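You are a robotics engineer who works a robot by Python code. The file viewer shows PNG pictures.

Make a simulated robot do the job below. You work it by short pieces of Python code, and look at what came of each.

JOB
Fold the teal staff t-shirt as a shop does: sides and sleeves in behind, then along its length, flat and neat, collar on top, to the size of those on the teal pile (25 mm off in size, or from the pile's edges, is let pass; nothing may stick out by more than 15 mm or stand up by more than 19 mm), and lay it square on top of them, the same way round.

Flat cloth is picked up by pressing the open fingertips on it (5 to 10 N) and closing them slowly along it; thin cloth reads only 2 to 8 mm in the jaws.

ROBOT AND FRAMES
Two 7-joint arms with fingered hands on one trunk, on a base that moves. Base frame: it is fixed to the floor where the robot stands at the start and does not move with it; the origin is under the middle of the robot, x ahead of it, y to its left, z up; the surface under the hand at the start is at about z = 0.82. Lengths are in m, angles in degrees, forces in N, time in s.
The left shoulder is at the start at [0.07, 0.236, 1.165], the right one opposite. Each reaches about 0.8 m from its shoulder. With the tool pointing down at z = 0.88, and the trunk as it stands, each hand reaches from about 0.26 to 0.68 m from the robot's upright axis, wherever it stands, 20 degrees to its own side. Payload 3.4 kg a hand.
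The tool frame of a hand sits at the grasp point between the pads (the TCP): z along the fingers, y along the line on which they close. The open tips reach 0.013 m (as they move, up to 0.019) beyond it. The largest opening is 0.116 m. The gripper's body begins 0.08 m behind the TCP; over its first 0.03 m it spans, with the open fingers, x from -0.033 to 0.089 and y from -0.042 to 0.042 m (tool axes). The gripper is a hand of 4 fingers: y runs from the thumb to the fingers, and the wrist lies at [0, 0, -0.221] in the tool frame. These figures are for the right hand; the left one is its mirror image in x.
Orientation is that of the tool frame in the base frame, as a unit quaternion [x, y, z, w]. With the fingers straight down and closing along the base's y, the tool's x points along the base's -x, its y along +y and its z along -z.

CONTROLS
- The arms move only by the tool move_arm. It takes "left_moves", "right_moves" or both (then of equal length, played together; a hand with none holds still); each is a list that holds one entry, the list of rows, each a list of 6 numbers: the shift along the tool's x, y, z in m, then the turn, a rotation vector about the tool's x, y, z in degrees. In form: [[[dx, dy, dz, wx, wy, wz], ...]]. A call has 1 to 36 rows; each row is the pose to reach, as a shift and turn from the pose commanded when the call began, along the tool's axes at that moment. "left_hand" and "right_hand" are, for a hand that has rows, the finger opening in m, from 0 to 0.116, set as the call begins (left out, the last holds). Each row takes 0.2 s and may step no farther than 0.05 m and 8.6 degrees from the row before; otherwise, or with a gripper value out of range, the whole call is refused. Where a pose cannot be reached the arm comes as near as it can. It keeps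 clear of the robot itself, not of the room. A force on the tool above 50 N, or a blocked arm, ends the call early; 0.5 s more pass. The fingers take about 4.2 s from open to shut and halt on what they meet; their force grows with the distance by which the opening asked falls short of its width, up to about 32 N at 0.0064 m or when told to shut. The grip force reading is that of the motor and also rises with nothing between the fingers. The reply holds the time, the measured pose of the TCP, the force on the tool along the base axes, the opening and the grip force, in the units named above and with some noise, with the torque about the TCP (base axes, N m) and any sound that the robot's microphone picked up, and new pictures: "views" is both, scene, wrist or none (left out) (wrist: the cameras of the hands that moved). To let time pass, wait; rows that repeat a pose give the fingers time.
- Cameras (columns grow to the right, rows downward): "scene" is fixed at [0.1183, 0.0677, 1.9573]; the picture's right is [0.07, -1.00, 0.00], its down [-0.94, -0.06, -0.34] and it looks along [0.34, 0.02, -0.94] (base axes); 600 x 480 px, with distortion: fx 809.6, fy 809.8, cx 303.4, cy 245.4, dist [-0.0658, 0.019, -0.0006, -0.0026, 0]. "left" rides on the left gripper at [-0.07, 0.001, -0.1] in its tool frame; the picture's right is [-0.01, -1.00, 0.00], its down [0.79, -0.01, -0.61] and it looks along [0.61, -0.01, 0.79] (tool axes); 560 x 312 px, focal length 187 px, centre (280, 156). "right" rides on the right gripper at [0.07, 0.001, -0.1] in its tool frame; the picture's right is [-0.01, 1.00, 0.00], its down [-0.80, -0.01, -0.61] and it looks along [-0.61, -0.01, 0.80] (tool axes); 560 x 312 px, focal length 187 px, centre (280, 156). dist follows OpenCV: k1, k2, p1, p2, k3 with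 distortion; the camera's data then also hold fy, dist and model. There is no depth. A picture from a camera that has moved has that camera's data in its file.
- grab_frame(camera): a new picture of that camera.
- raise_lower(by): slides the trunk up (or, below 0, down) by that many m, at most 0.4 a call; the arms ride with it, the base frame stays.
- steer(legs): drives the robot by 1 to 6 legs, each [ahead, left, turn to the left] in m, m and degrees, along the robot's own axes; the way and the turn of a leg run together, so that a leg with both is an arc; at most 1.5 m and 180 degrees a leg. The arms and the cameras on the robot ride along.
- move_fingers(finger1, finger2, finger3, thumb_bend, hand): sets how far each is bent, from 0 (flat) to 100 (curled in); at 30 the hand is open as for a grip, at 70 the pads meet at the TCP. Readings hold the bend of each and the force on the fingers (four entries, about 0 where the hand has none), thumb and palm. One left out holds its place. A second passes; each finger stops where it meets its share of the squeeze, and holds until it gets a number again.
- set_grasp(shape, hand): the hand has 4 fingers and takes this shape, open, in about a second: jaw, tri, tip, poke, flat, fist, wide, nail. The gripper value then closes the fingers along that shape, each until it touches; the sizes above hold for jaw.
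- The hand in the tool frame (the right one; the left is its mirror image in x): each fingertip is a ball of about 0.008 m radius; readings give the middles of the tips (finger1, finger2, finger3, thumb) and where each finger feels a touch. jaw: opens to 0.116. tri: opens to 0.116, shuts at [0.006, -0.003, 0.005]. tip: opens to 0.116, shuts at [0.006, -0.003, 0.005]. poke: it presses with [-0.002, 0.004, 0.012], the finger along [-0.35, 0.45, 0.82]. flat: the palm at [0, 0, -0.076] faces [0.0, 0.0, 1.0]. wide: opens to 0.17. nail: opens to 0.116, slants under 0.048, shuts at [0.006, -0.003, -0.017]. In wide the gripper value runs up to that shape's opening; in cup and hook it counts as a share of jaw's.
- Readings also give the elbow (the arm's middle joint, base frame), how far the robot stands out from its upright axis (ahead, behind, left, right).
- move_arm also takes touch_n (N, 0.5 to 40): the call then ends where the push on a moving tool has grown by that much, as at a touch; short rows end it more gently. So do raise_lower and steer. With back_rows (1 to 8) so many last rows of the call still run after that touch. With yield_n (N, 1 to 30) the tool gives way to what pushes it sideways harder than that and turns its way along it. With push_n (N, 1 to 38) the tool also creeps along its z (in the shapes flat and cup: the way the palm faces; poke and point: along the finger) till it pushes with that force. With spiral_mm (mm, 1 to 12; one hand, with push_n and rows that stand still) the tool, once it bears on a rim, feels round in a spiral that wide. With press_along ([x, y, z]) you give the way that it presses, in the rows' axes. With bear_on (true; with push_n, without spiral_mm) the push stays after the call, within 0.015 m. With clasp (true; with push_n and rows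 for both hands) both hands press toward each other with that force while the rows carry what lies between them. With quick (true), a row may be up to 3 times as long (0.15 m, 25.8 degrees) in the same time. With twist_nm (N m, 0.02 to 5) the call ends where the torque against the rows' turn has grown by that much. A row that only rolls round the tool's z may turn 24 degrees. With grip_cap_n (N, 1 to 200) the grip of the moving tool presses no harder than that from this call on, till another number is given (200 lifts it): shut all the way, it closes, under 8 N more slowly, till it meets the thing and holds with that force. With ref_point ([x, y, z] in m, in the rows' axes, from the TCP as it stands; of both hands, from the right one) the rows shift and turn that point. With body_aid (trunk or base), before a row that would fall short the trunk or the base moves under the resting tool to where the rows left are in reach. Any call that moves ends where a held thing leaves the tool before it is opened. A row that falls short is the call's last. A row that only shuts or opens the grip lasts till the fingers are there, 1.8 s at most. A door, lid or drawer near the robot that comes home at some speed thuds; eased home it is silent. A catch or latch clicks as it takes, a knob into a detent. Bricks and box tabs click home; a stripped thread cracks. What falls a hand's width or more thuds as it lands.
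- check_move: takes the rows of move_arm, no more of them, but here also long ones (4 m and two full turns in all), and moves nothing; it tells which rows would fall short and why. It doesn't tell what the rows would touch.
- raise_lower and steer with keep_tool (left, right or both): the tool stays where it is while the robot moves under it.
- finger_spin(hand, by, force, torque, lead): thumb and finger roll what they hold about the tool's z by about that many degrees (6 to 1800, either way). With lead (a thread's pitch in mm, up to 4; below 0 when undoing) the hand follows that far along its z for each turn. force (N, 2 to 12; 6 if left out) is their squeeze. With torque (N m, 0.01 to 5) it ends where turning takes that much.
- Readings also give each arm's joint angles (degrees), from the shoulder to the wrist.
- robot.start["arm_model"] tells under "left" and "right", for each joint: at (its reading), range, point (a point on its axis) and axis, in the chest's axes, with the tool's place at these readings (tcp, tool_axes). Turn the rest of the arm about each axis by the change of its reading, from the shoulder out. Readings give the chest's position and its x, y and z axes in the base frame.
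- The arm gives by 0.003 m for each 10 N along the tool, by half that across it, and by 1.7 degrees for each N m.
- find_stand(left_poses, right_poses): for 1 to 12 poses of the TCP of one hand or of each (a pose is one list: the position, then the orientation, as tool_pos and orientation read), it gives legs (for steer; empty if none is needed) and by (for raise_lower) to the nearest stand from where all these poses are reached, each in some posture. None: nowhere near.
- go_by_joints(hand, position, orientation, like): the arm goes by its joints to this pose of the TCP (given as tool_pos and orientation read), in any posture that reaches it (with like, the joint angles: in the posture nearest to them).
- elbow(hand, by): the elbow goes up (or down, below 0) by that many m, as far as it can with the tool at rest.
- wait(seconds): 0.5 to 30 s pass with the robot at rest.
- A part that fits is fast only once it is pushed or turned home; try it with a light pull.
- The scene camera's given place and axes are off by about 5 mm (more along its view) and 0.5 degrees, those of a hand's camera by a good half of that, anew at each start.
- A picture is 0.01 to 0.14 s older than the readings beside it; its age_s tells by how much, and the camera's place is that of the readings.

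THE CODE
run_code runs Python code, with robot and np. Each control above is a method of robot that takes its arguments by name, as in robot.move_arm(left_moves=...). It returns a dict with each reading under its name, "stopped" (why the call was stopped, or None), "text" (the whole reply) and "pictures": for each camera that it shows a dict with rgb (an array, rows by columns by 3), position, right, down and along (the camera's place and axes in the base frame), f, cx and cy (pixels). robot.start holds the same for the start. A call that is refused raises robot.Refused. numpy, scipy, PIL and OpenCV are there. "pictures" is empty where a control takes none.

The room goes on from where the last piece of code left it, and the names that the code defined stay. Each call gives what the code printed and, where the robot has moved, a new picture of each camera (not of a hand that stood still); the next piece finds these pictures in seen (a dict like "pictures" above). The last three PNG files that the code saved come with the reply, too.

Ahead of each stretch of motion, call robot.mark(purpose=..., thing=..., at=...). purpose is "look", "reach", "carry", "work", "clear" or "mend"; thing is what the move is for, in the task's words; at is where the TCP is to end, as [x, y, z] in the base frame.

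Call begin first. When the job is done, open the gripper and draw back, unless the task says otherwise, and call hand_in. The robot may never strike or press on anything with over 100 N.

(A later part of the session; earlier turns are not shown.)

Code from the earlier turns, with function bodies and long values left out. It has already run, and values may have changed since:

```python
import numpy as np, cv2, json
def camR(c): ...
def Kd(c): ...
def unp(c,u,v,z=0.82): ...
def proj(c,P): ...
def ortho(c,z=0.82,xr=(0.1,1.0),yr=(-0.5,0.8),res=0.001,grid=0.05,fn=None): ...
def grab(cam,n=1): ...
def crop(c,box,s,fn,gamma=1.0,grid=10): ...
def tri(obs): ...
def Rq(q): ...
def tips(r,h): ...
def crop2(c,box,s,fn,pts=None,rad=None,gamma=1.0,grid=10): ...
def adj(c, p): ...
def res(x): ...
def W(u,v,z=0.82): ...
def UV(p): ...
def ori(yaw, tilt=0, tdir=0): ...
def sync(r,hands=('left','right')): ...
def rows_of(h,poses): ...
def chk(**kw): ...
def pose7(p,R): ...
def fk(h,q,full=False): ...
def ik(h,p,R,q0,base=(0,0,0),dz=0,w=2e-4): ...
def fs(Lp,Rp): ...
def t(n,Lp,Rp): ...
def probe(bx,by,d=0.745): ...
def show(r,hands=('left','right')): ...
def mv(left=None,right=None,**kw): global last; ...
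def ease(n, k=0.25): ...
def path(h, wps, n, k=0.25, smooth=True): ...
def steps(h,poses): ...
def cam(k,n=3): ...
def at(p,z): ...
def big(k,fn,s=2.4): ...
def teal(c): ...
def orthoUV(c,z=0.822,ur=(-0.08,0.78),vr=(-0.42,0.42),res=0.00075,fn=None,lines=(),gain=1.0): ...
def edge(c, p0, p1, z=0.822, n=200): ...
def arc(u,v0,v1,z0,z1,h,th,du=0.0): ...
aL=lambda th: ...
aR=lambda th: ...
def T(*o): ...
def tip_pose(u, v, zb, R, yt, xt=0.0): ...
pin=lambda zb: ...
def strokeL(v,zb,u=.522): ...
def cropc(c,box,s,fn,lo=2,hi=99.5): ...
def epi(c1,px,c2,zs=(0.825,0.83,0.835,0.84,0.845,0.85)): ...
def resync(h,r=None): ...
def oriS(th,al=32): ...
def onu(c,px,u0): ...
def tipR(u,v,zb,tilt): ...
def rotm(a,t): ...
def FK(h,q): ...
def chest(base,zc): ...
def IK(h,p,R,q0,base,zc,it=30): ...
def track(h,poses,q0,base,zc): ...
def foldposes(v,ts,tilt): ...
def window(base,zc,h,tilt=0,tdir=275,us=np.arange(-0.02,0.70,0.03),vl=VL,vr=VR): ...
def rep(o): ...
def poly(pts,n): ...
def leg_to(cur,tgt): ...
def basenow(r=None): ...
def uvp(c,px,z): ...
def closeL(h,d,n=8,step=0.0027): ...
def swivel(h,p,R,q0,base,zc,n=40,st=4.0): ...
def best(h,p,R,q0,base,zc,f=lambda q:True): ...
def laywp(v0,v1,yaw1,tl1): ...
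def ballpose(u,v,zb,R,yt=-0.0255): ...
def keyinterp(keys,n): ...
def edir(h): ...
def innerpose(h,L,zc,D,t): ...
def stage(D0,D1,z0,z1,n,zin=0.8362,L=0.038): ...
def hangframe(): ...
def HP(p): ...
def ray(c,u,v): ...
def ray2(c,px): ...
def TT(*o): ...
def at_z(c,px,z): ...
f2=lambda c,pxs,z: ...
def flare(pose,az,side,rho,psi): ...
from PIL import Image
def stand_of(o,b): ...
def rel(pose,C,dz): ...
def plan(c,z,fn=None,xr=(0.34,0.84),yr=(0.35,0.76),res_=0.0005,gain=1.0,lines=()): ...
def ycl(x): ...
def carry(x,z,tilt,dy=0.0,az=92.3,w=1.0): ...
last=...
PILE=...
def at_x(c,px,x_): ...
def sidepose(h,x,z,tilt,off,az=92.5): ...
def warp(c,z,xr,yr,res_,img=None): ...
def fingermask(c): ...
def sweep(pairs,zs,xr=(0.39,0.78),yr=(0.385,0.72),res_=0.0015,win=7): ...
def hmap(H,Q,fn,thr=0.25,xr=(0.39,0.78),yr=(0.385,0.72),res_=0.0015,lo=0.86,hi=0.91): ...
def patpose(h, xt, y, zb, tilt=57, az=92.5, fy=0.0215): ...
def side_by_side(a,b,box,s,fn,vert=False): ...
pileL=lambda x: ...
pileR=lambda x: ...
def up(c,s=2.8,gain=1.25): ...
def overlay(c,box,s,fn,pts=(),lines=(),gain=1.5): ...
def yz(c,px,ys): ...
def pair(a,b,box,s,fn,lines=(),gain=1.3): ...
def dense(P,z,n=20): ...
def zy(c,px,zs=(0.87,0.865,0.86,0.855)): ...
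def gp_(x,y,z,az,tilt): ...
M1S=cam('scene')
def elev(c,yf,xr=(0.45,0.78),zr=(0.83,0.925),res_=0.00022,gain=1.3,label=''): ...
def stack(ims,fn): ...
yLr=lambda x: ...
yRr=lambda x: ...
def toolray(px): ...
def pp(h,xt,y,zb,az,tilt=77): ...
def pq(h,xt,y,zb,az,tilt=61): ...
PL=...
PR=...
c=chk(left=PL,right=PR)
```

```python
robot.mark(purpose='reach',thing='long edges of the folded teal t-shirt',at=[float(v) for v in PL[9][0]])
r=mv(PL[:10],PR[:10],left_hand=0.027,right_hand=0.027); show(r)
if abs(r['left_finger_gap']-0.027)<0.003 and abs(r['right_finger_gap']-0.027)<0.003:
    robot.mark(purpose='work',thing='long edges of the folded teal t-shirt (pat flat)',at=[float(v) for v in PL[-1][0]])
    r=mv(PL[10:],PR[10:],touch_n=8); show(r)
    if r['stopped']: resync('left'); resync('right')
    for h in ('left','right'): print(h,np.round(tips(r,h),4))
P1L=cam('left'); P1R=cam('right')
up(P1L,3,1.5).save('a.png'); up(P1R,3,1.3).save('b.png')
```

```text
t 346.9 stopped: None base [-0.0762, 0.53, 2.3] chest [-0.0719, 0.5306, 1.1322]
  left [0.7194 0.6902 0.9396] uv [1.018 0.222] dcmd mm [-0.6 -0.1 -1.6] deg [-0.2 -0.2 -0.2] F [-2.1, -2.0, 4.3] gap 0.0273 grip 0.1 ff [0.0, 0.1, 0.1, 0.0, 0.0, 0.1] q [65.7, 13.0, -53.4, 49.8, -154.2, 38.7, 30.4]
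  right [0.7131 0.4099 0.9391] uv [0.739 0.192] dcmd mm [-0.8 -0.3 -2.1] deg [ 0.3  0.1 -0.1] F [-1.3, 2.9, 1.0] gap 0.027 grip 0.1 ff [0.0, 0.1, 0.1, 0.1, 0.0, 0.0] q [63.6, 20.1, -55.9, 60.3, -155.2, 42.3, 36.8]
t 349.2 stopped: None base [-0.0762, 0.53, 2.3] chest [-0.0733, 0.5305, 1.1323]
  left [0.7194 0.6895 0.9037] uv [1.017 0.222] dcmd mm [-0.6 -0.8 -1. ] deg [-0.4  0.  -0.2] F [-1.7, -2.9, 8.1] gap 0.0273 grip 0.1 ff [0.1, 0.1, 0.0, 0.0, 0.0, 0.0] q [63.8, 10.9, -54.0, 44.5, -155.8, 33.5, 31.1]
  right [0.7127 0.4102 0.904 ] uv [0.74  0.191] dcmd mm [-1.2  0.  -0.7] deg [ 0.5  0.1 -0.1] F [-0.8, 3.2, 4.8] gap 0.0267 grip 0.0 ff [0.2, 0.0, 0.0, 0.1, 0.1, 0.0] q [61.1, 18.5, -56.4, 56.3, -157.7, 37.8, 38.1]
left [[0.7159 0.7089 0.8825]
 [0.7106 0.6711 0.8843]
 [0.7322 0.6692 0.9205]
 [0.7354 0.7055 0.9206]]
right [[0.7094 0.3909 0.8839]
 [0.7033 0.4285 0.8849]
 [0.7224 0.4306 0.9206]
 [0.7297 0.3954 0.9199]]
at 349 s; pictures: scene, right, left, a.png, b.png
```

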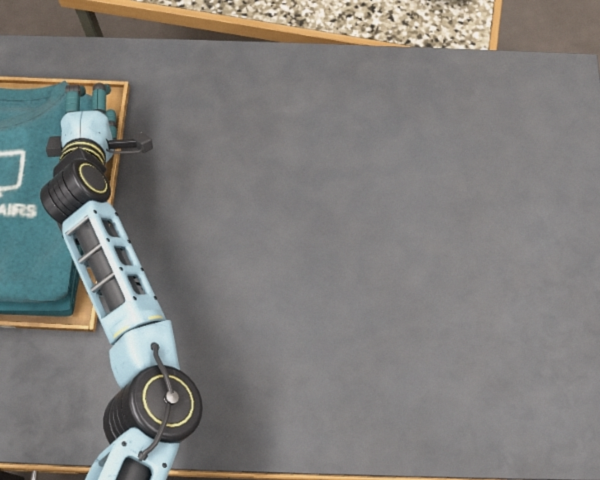

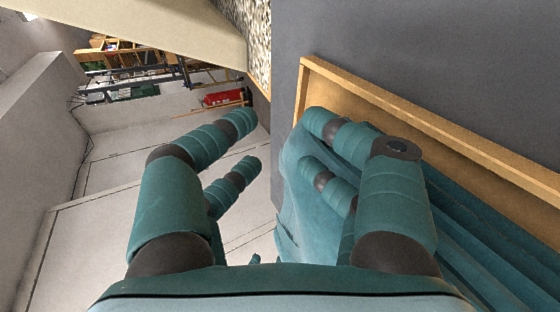

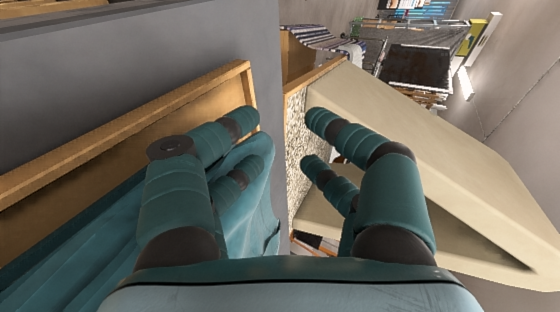

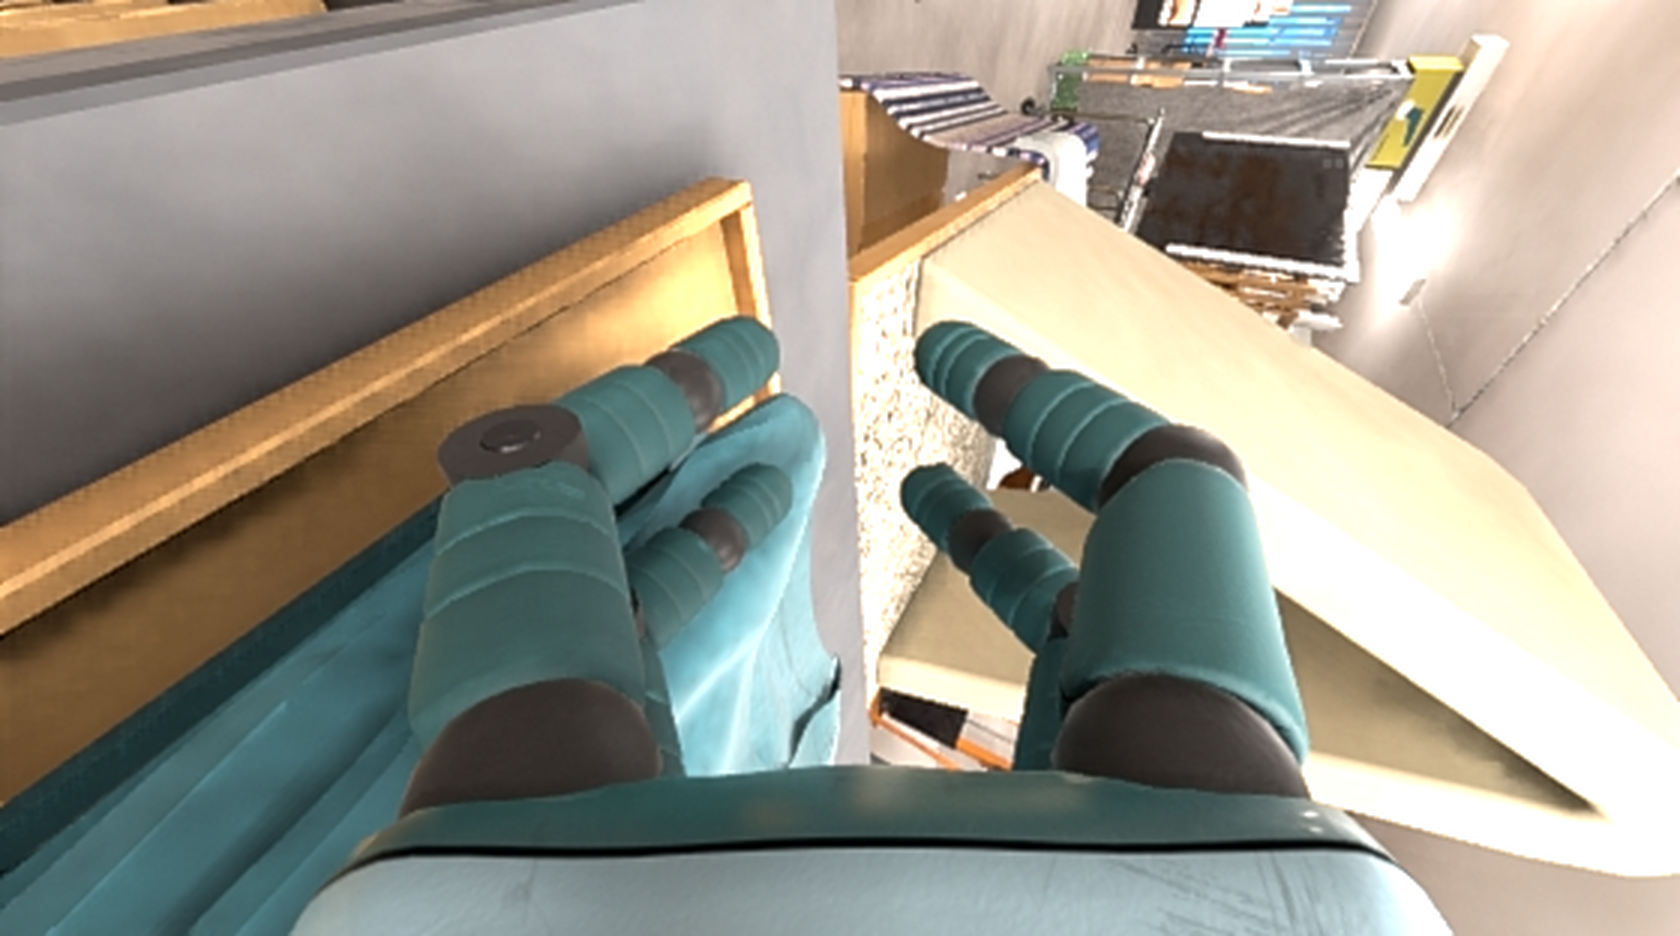

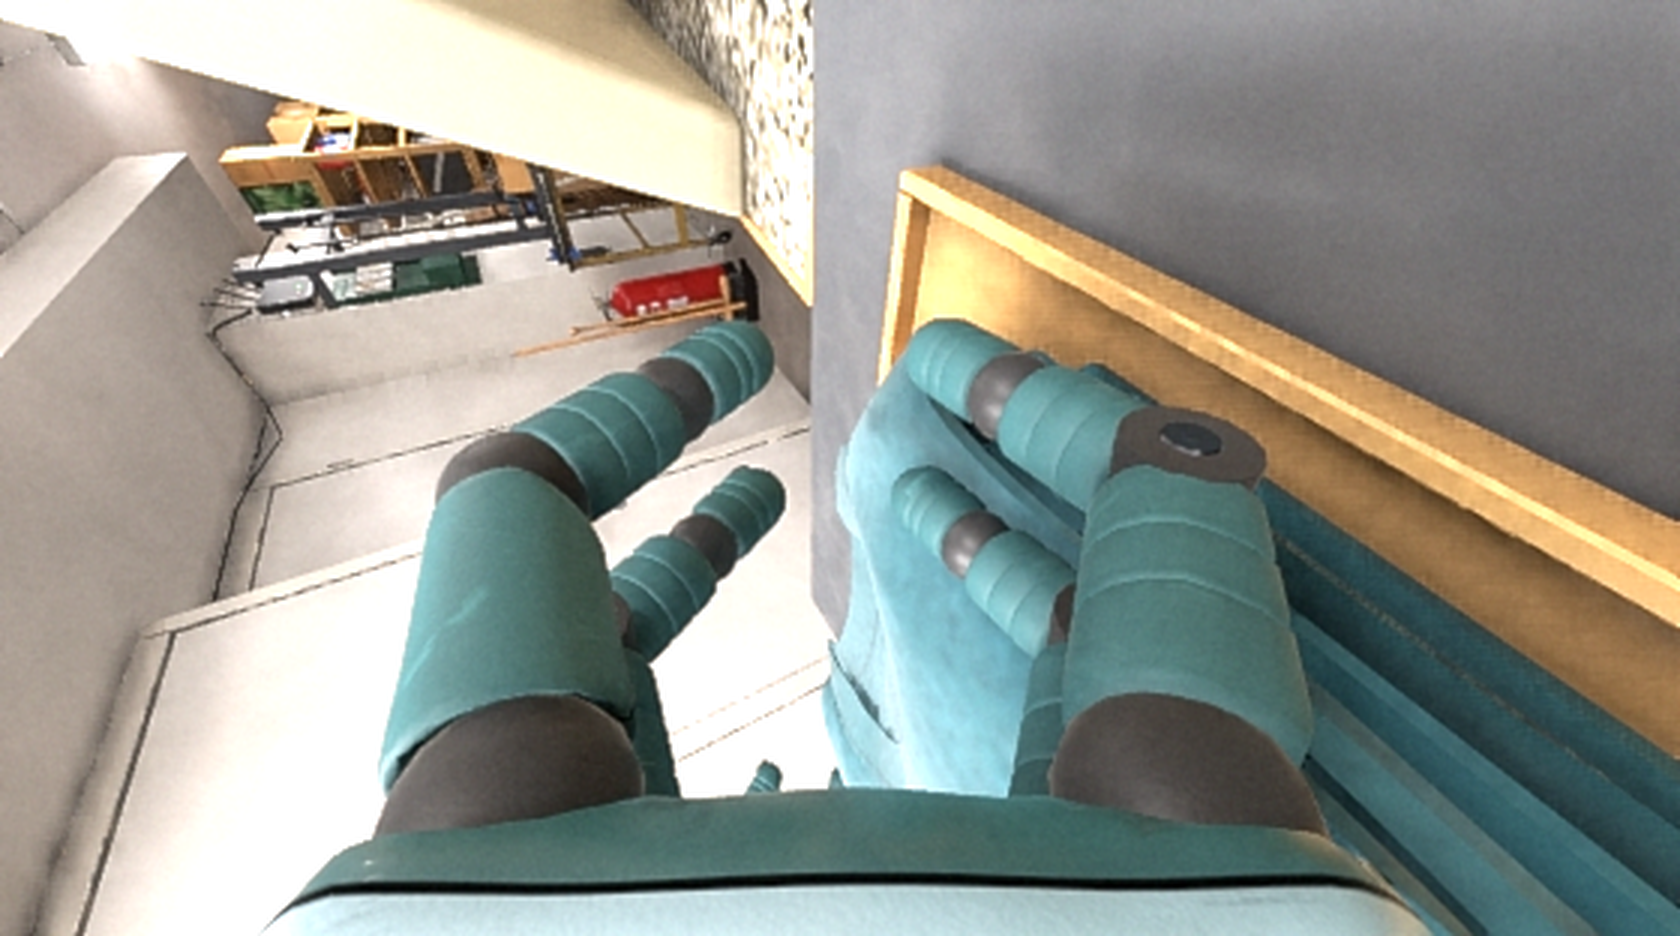

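```python
def hop(h,a,b,n=8,zt=0.913):
    # lift from a=(x,y,az), over, and down to just above b
    return path(h,[pq(h,a[0],a[1],0.899,a[2]),pq(h,a[0]-0.025,a[1],zt,a[2]),pq(h,b[0]+0.025,b[1],zt,b[2]),pq(h,b[0],b[1],0.902,b[2])],n)
PL=hop('left',(0.712,0.672,84),(0.565,0.665,86),10); PR=hop('right',(0.705,0.428,99),(0.560,0.428,97),10)
for z_ in (0.892,0.884,0.879,0.877,0.877):
    PL.append(pq('left',0.565,0.665,z_,86)); PR.append(pq('right',0.560,0.428,z_,97))
c=chk(left=PL,right=PR); print(steps('left',PL),steps('right',PR))
print([np.round(p+R@np.array([0.019,0.0215,0.005]),3).tolist() for p,R in PL[:10]])
if 'every row is in reach' in c['text']:
    robot.mark(purpose='work',thing='long edges of the folded teal t-shirt (pat flat)',at=[float(v) for v in PL[-1][0]])
    r=mv(PL[:10],PR[:10]); show(r)
    P2aL=cam('left'); P2aR=cam('right')
    r=mv(PL[10:],PR[10:],touch_n=7); show(r)
    if r['stopped']: resync('left'); resync('right')
    for h in ('left','right'): print(h,np.round(tips(r,h),4))
    P2L=cam('left'); P2R=cam('right')
    up(P2L,3,1.5).save('a.png'); up(P2R,3,1.3).save('b.png')
```

```text
every row is in reach
left fingertips at the last pose, as now bent (base frame): [[0.567, 0.703, 0.884], [0.564, 0.665, 0.885], [0.585, 0.664, 0.922], [0.587, 0.701, 0.922]]
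right fingertips at the last pose, as now bent (base frame): [[0.563, 0.39, 0.885], [0.559, 0.428, 0.886], [0.579, 0.43, 0.921], [0.584, 0.394, 0.921]]
(np.float64(0.023), np.float64(0.5)) (np.float64(0.023), np.float64(0.5))
[[0.712, 0.672, 0.889], [0.712, 0.672, 0.904], [0.696, 0.672, 0.919], [0.673, 0.672, 0.921], [0.65, 0.67, 0.921], [0.628, 0.667, 0.921], [0.605, 0.665, 0.921], [0.583, 0.665, 0.92], [0.569, 0.665, 0.913], [0.565, 0.665, 0.91]]
t 351.8 stopped: None base [-0.0762, 0.53, 2.3] chest [-0.0728, 0.5305, 1.1319]
  left [0.5712 0.6835 0.9293] uv [1.024 0.074] dcmd mm [-1.2 -0.  -1.9] deg [ 0.1  0.  -0.2] F [-1.5, -2.1, 4.5] gap 0.0273 grip 0.0 ff [0.1, 0.1, 0.0, 0.1, 0.0, 0.0] q [62.9, 40.6, -73.8, 102.1, -164.1, 58.5, 67.1]
  right [0.5673 0.4099 0.9297] uv [0.752 0.047] dcmd mm [-1.   0.  -1.5] deg [ 0.1  0.  -0.2] F [-0.4, 3.1, 1.1] gap 0.027 grip 0.0 ff [0.0, 0.0, 0.0, 0.1, 0.1, 0.0] q [66.1, 45.2, -78.4, 106.7, -164.2, 59.7, 72.4]
t 353.7 stopped: None base [-0.0762, 0.53, 2.3] chest [-0.0732, 0.5307, 1.1325]
  left [0.5709 0.684  0.9052] uv [1.025 0.074] dcmd mm [-1.5  0.5 -1. ] deg [ 0.1  0.2 -0.2] F [-1.1, -2.9, 6.2] gap 0.0273 grip 0.1 ff [0.0, 0.0, 0.0, 0.1, 0.0, 0.1] q [79.8, 40.9, -98.3, 100.3, -163.9, 53.1, 84.7]
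  right [0.5668 0.4105 0.9056] uv [0.753 0.046] dcmd mm [-1.5  0.6 -0.6] deg [ 0.2  0.1 -0.2] F [-1.1, 3.9, 2.9] gap 0.027 grip 0.0 ff [0.0, 0.1, 0.1, 0.1, 0.0, 0.1] q [90.6, 42.4, -111.7, 104.9, -163.9, 53.4, 95.5]
left [[0.5666 0.7035 0.8842]
 [0.5637 0.6652 0.8849]
 [0.5845 0.664  0.9218]
 [0.5864 0.7004 0.9222]]
right [[0.5627 0.3913 0.8856]
 [0.5582 0.4291 0.886 ]
 [0.5773 0.4306 0.9221]
 [0.5833 0.3952 0.9216]]
at 354 s; pictures: scene, right, left, a.png, b.png
```

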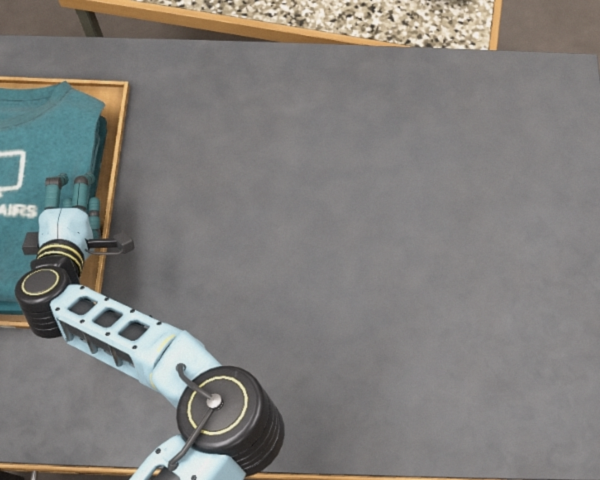

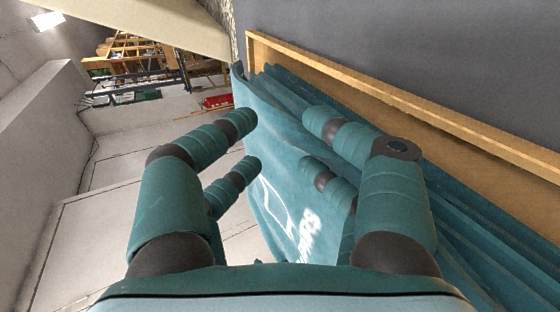

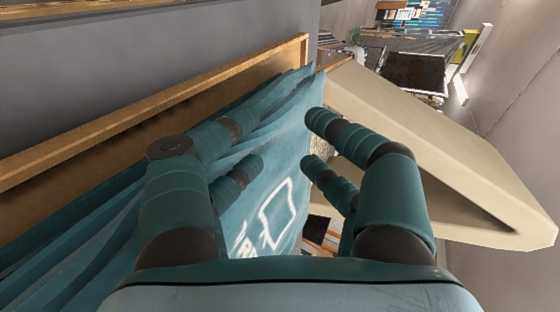

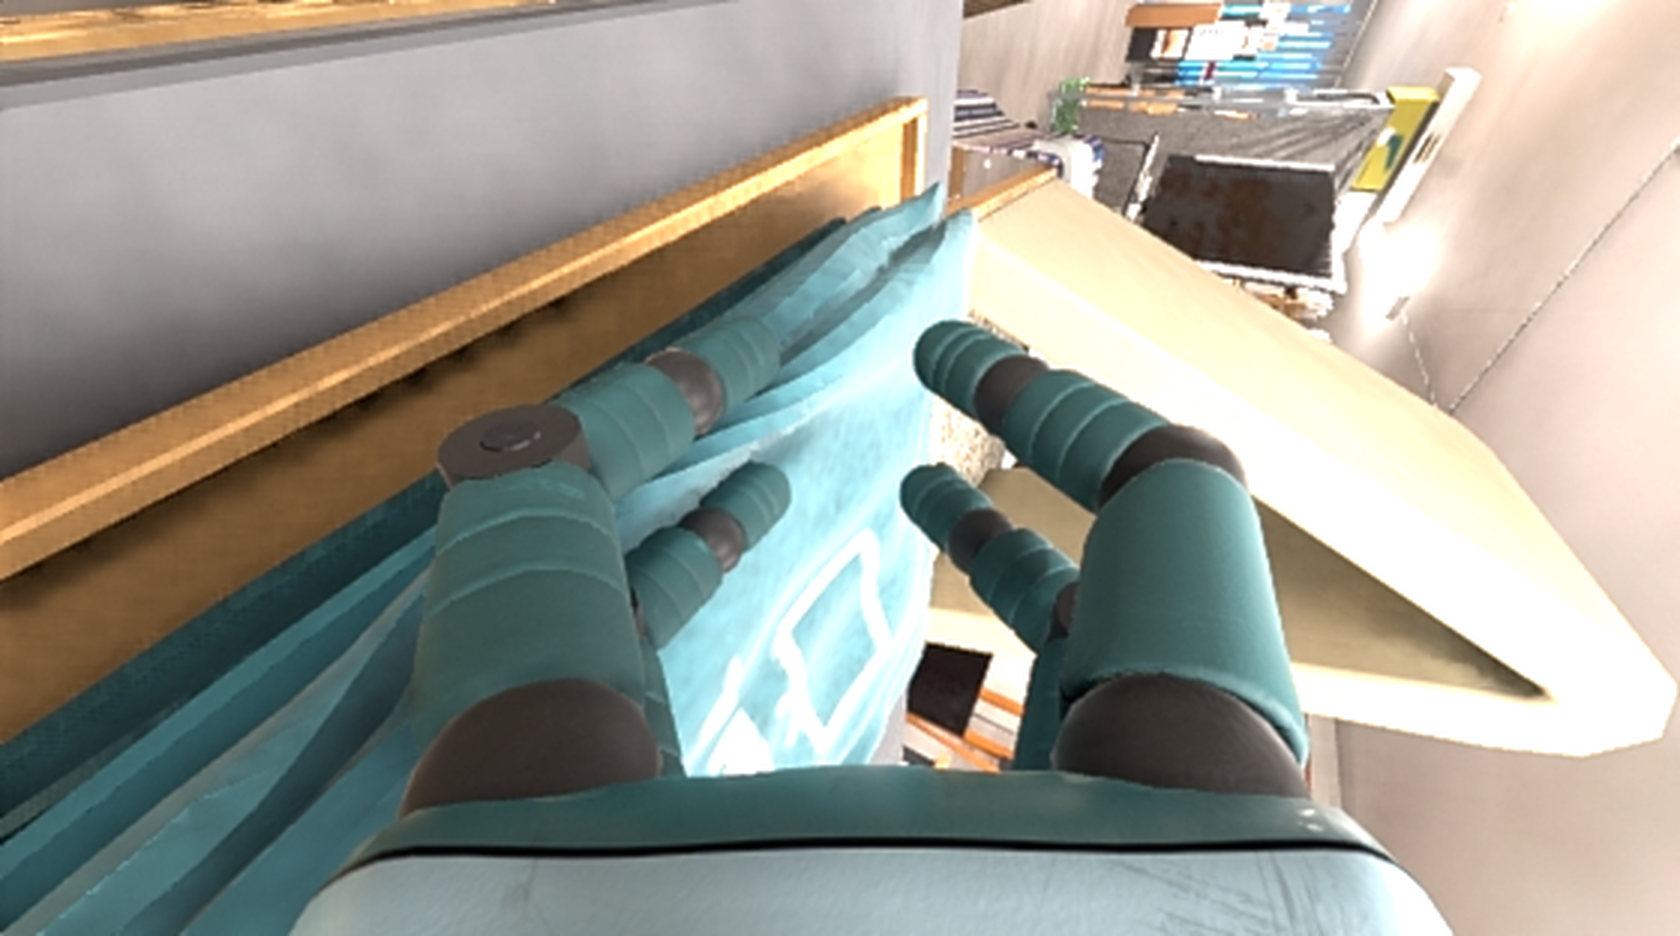

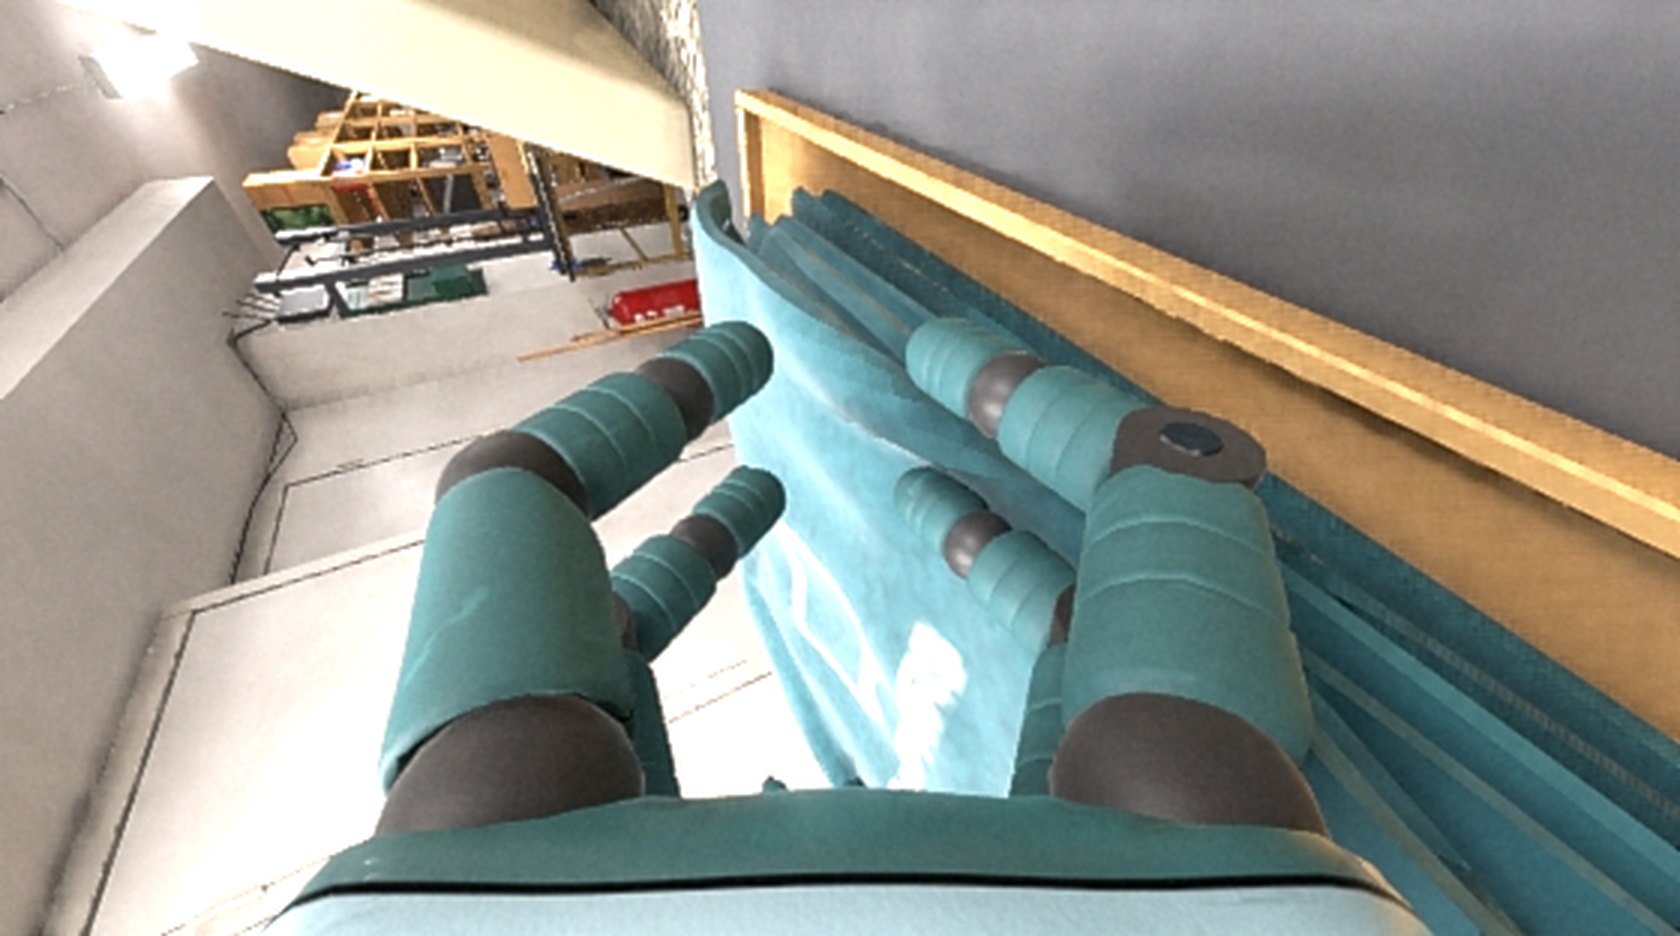

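```python
stack([elev(P2L,yLr,label='left ridge from left'),elev(P2R,yLr,gain=1.1,label='left ridge from right')],'a.png')
stack([elev(P2R,yRr,gain=1.1,label='right ridge from right'),elev(P2L,yRr,label='right ridge from left')],'b.png')
A=plan(P2aL,0.865,None,xr=(0.48,0.78),yr=(0.64,0.74),res_=0.0003,gain=1.6,lines=[PILE]); B=plan(P2aR,0.865,None,xr=(0.48,0.78),yr=(0.37,0.47),res_=0.0003,gain=1.4,lines=[PILE])
im=Image.new('RGB',(A.width*2+10,A.height)); im.paste(A,(0,0)); im.paste(B,(A.width+10,0)); im.save('c.png')
```

```text
at 354 s; pictures: a.png, b.png, c.png
```

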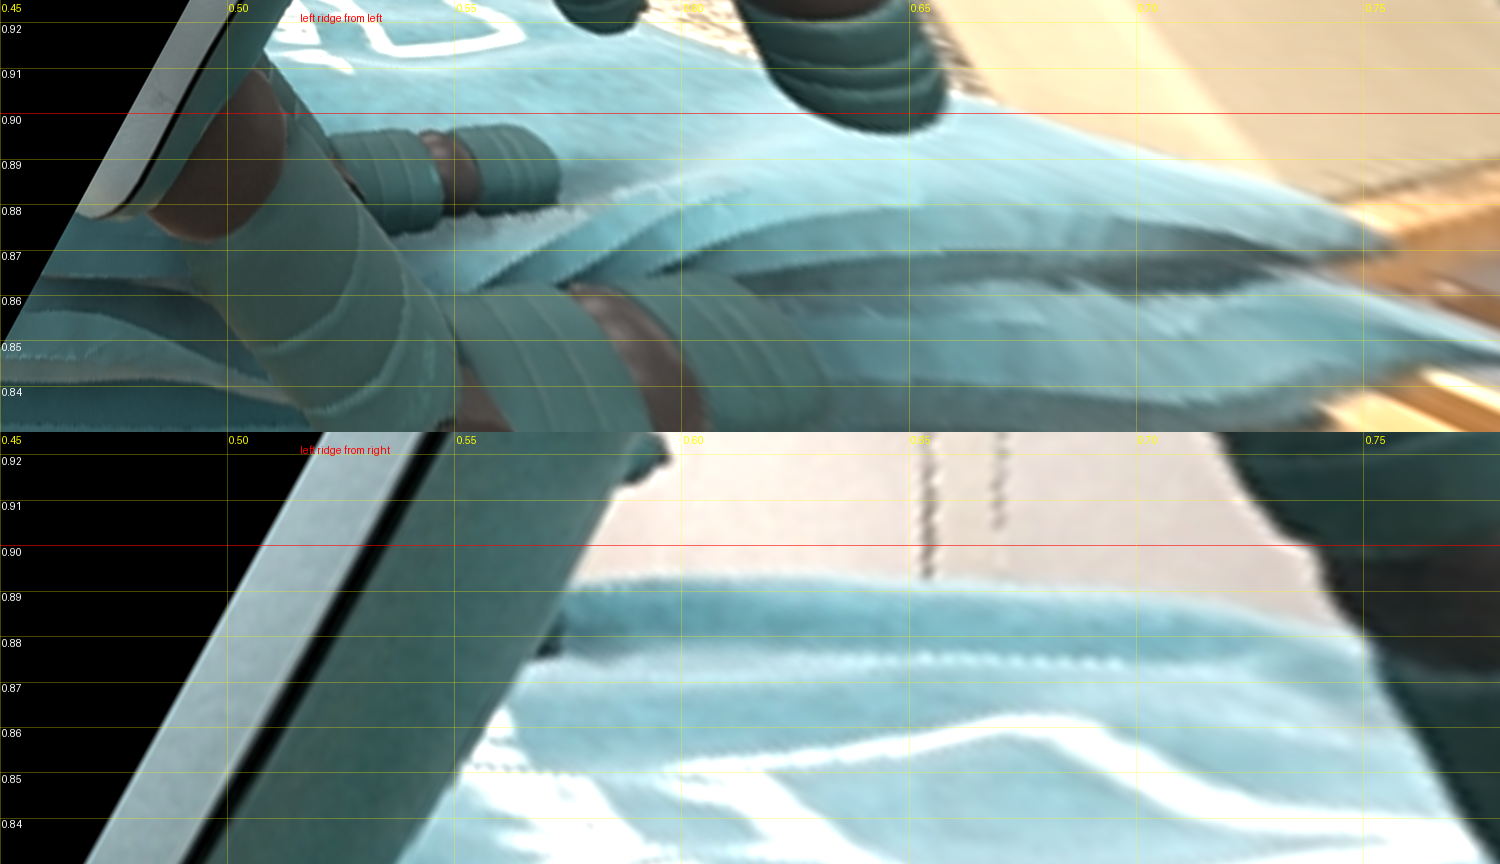

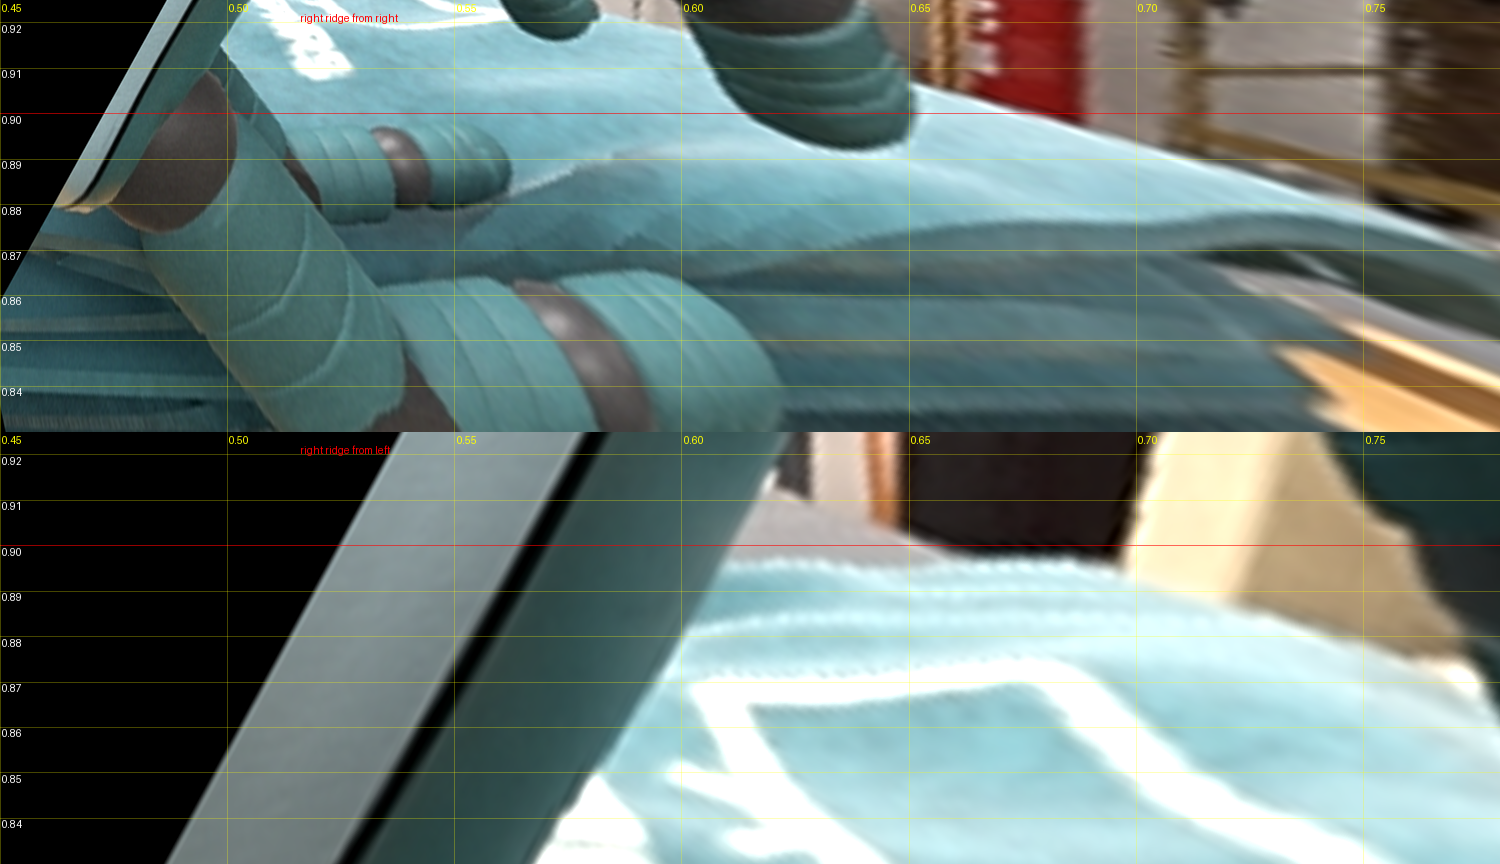

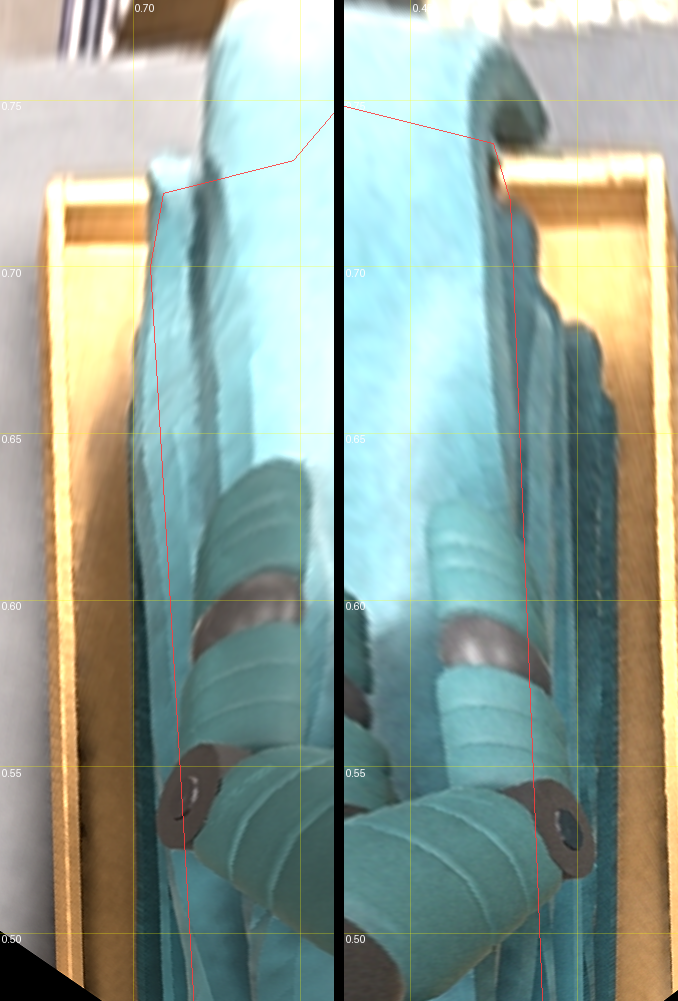

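```python
PL=[pq('left',0.565,0.665,z_,86) for z_ in (0.875,0.875,0.885,0.900,0.912)]; PR=[pq('right',0.560,0.428,z_,97) for z_ in (0.8755,0.8755,0.885,0.900,0.912)]
robot.mark(purpose='work',thing='long edges of the folded teal t-shirt (pat flat)',at=[float(v) for v in PL[1][0]])
c=chk(left=PL,right=PR)
if 'every row is in reach' in c['text']:
    r=mv(PL,PR); show(r)
    PL=path('left',[gp_(0.555,0.720,0.947,80,64),gp_(0.532,0.750,0.932,75,67),gp_(0.525,0.752,0.910,74,68)],9)
    PR=path('right',[gp_(0.558,0.376,0.947,104,64),gp_(0.544,0.346,0.932,110,67),gp_(0.54,0.344,0.910,111,68)],9)
    c=chk(left=PL,right=PR)
    if 'every row is in reach' in c['text']:
        robot.mark(purpose='look',thing='height of the folded teal t-shirt on the pile',at=[float(v) for v in PL[-1][0]])
        r=mv(PL,PR,left_hand=0.07,right_hand=0.07); show(r)
        M2S=cam('scene'); M2L=cam('left',5); M2R=cam('right',5)
        stack([elev(M2L,yLr,label='left ridge from left'),elev(M2R,yLr,gain=1.1,label='left ridge from right')],'a.png')
        stack([elev(M2R,yRr,gain=1.1,label='right ridge from right'),elev(M2L,yRr,label='right ridge from left')],'b.png')
        pair(M1S,M2S,(0,60,160,330),4.5,'c.png')
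```

```text
every row is in reach
left fingertips at the last pose, as now bent (base frame): [[0.567, 0.703, 0.919], [0.564, 0.665, 0.92], [0.585, 0.664, 0.957], [0.586, 0.701, 0.957]]
right fingertips at the last pose, as now bent (base frame): [[0.563, 0.39, 0.919], [0.559, 0.428, 0.921], [0.579, 0.43, 0.956], [0.584, 0.394, 0.956]]
t 355.3 stopped: None base [-0.0762, 0.53, 2.3] chest [-0.0726, 0.5306, 1.1315]
  left [0.571  0.6838 0.9392] uv [1.025 0.074] dcmd mm [-1.4  0.3 -2. ] deg [ 0.1  0.1 -0.1] F [-1.9, -2.1, 3.3] gap 0.0275 grip 0.1 ff [0.0, 0.0, 0.0, 0.1, 0.0, 0.0] q [85.7, 41.9, -99.3, 102.8, -158.2, 54.6, 82.9]
  right [0.5673 0.4098 0.9391] uv [0.752 0.047] dcmd mm [-1.  -0.1 -2.1] deg [ 0.1  0.1 -0.1] F [-1.0, 3.0, 0.0] gap 0.027 grip 0.1 ff [0.1, 0.1, 0.0, 0.0, 0.0, 0.1] q [96.6, 43.4, -112.6, 107.4, -158.1, 53.9, 93.0]
every row is in reach
left fingertips at the last pose, as now bent (base frame): [[0.526, 0.771, 0.887], [0.515, 0.735, 0.886], [0.531, 0.73, 0.927], [0.54, 0.766, 0.927]]
right fingertips at the last pose, as now bent (base frame): [[0.542, 0.325, 0.887], [0.529, 0.361, 0.886], [0.543, 0.366, 0.926], [0.557, 0.332, 0.926]]
t 357.7 stopped: None base [-0.0762, 0.53, 2.3] chest [-0.0737, 0.5306, 1.1317]
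  left [0.5241 0.7525 0.9083] uv [1.097 0.033] dcmd mm [-0.9  0.5 -1.7] deg [-0.2  0.  -0.1] F [-1.6, -2.5, 4.8] gap 0.0694 grip 0.2 ff [0.1, 0.0, 0.1, 0.1, 0.0, 0.0] q [29.6, 55.9, -44.6, 112.3, -163.8, 34.1, 47.6]
  right [0.5387 0.3446 0.9083] uv [0.69  0.012] dcmd mm [-1.3  0.6 -1.7] deg [ 0.2  0.  -0.1] F [-0.7, 3.1, 0.9] gap 0.0694 grip 0.0 ff [0.0, 0.0, 0.1, 0.0, 0.0, 0.0] q [32.6, 59.9, -48.7, 112.2, -164.0, 31.1, 51.5]
at 358 s; pictures: scene, right, left, a.png, b.png, c.png
```

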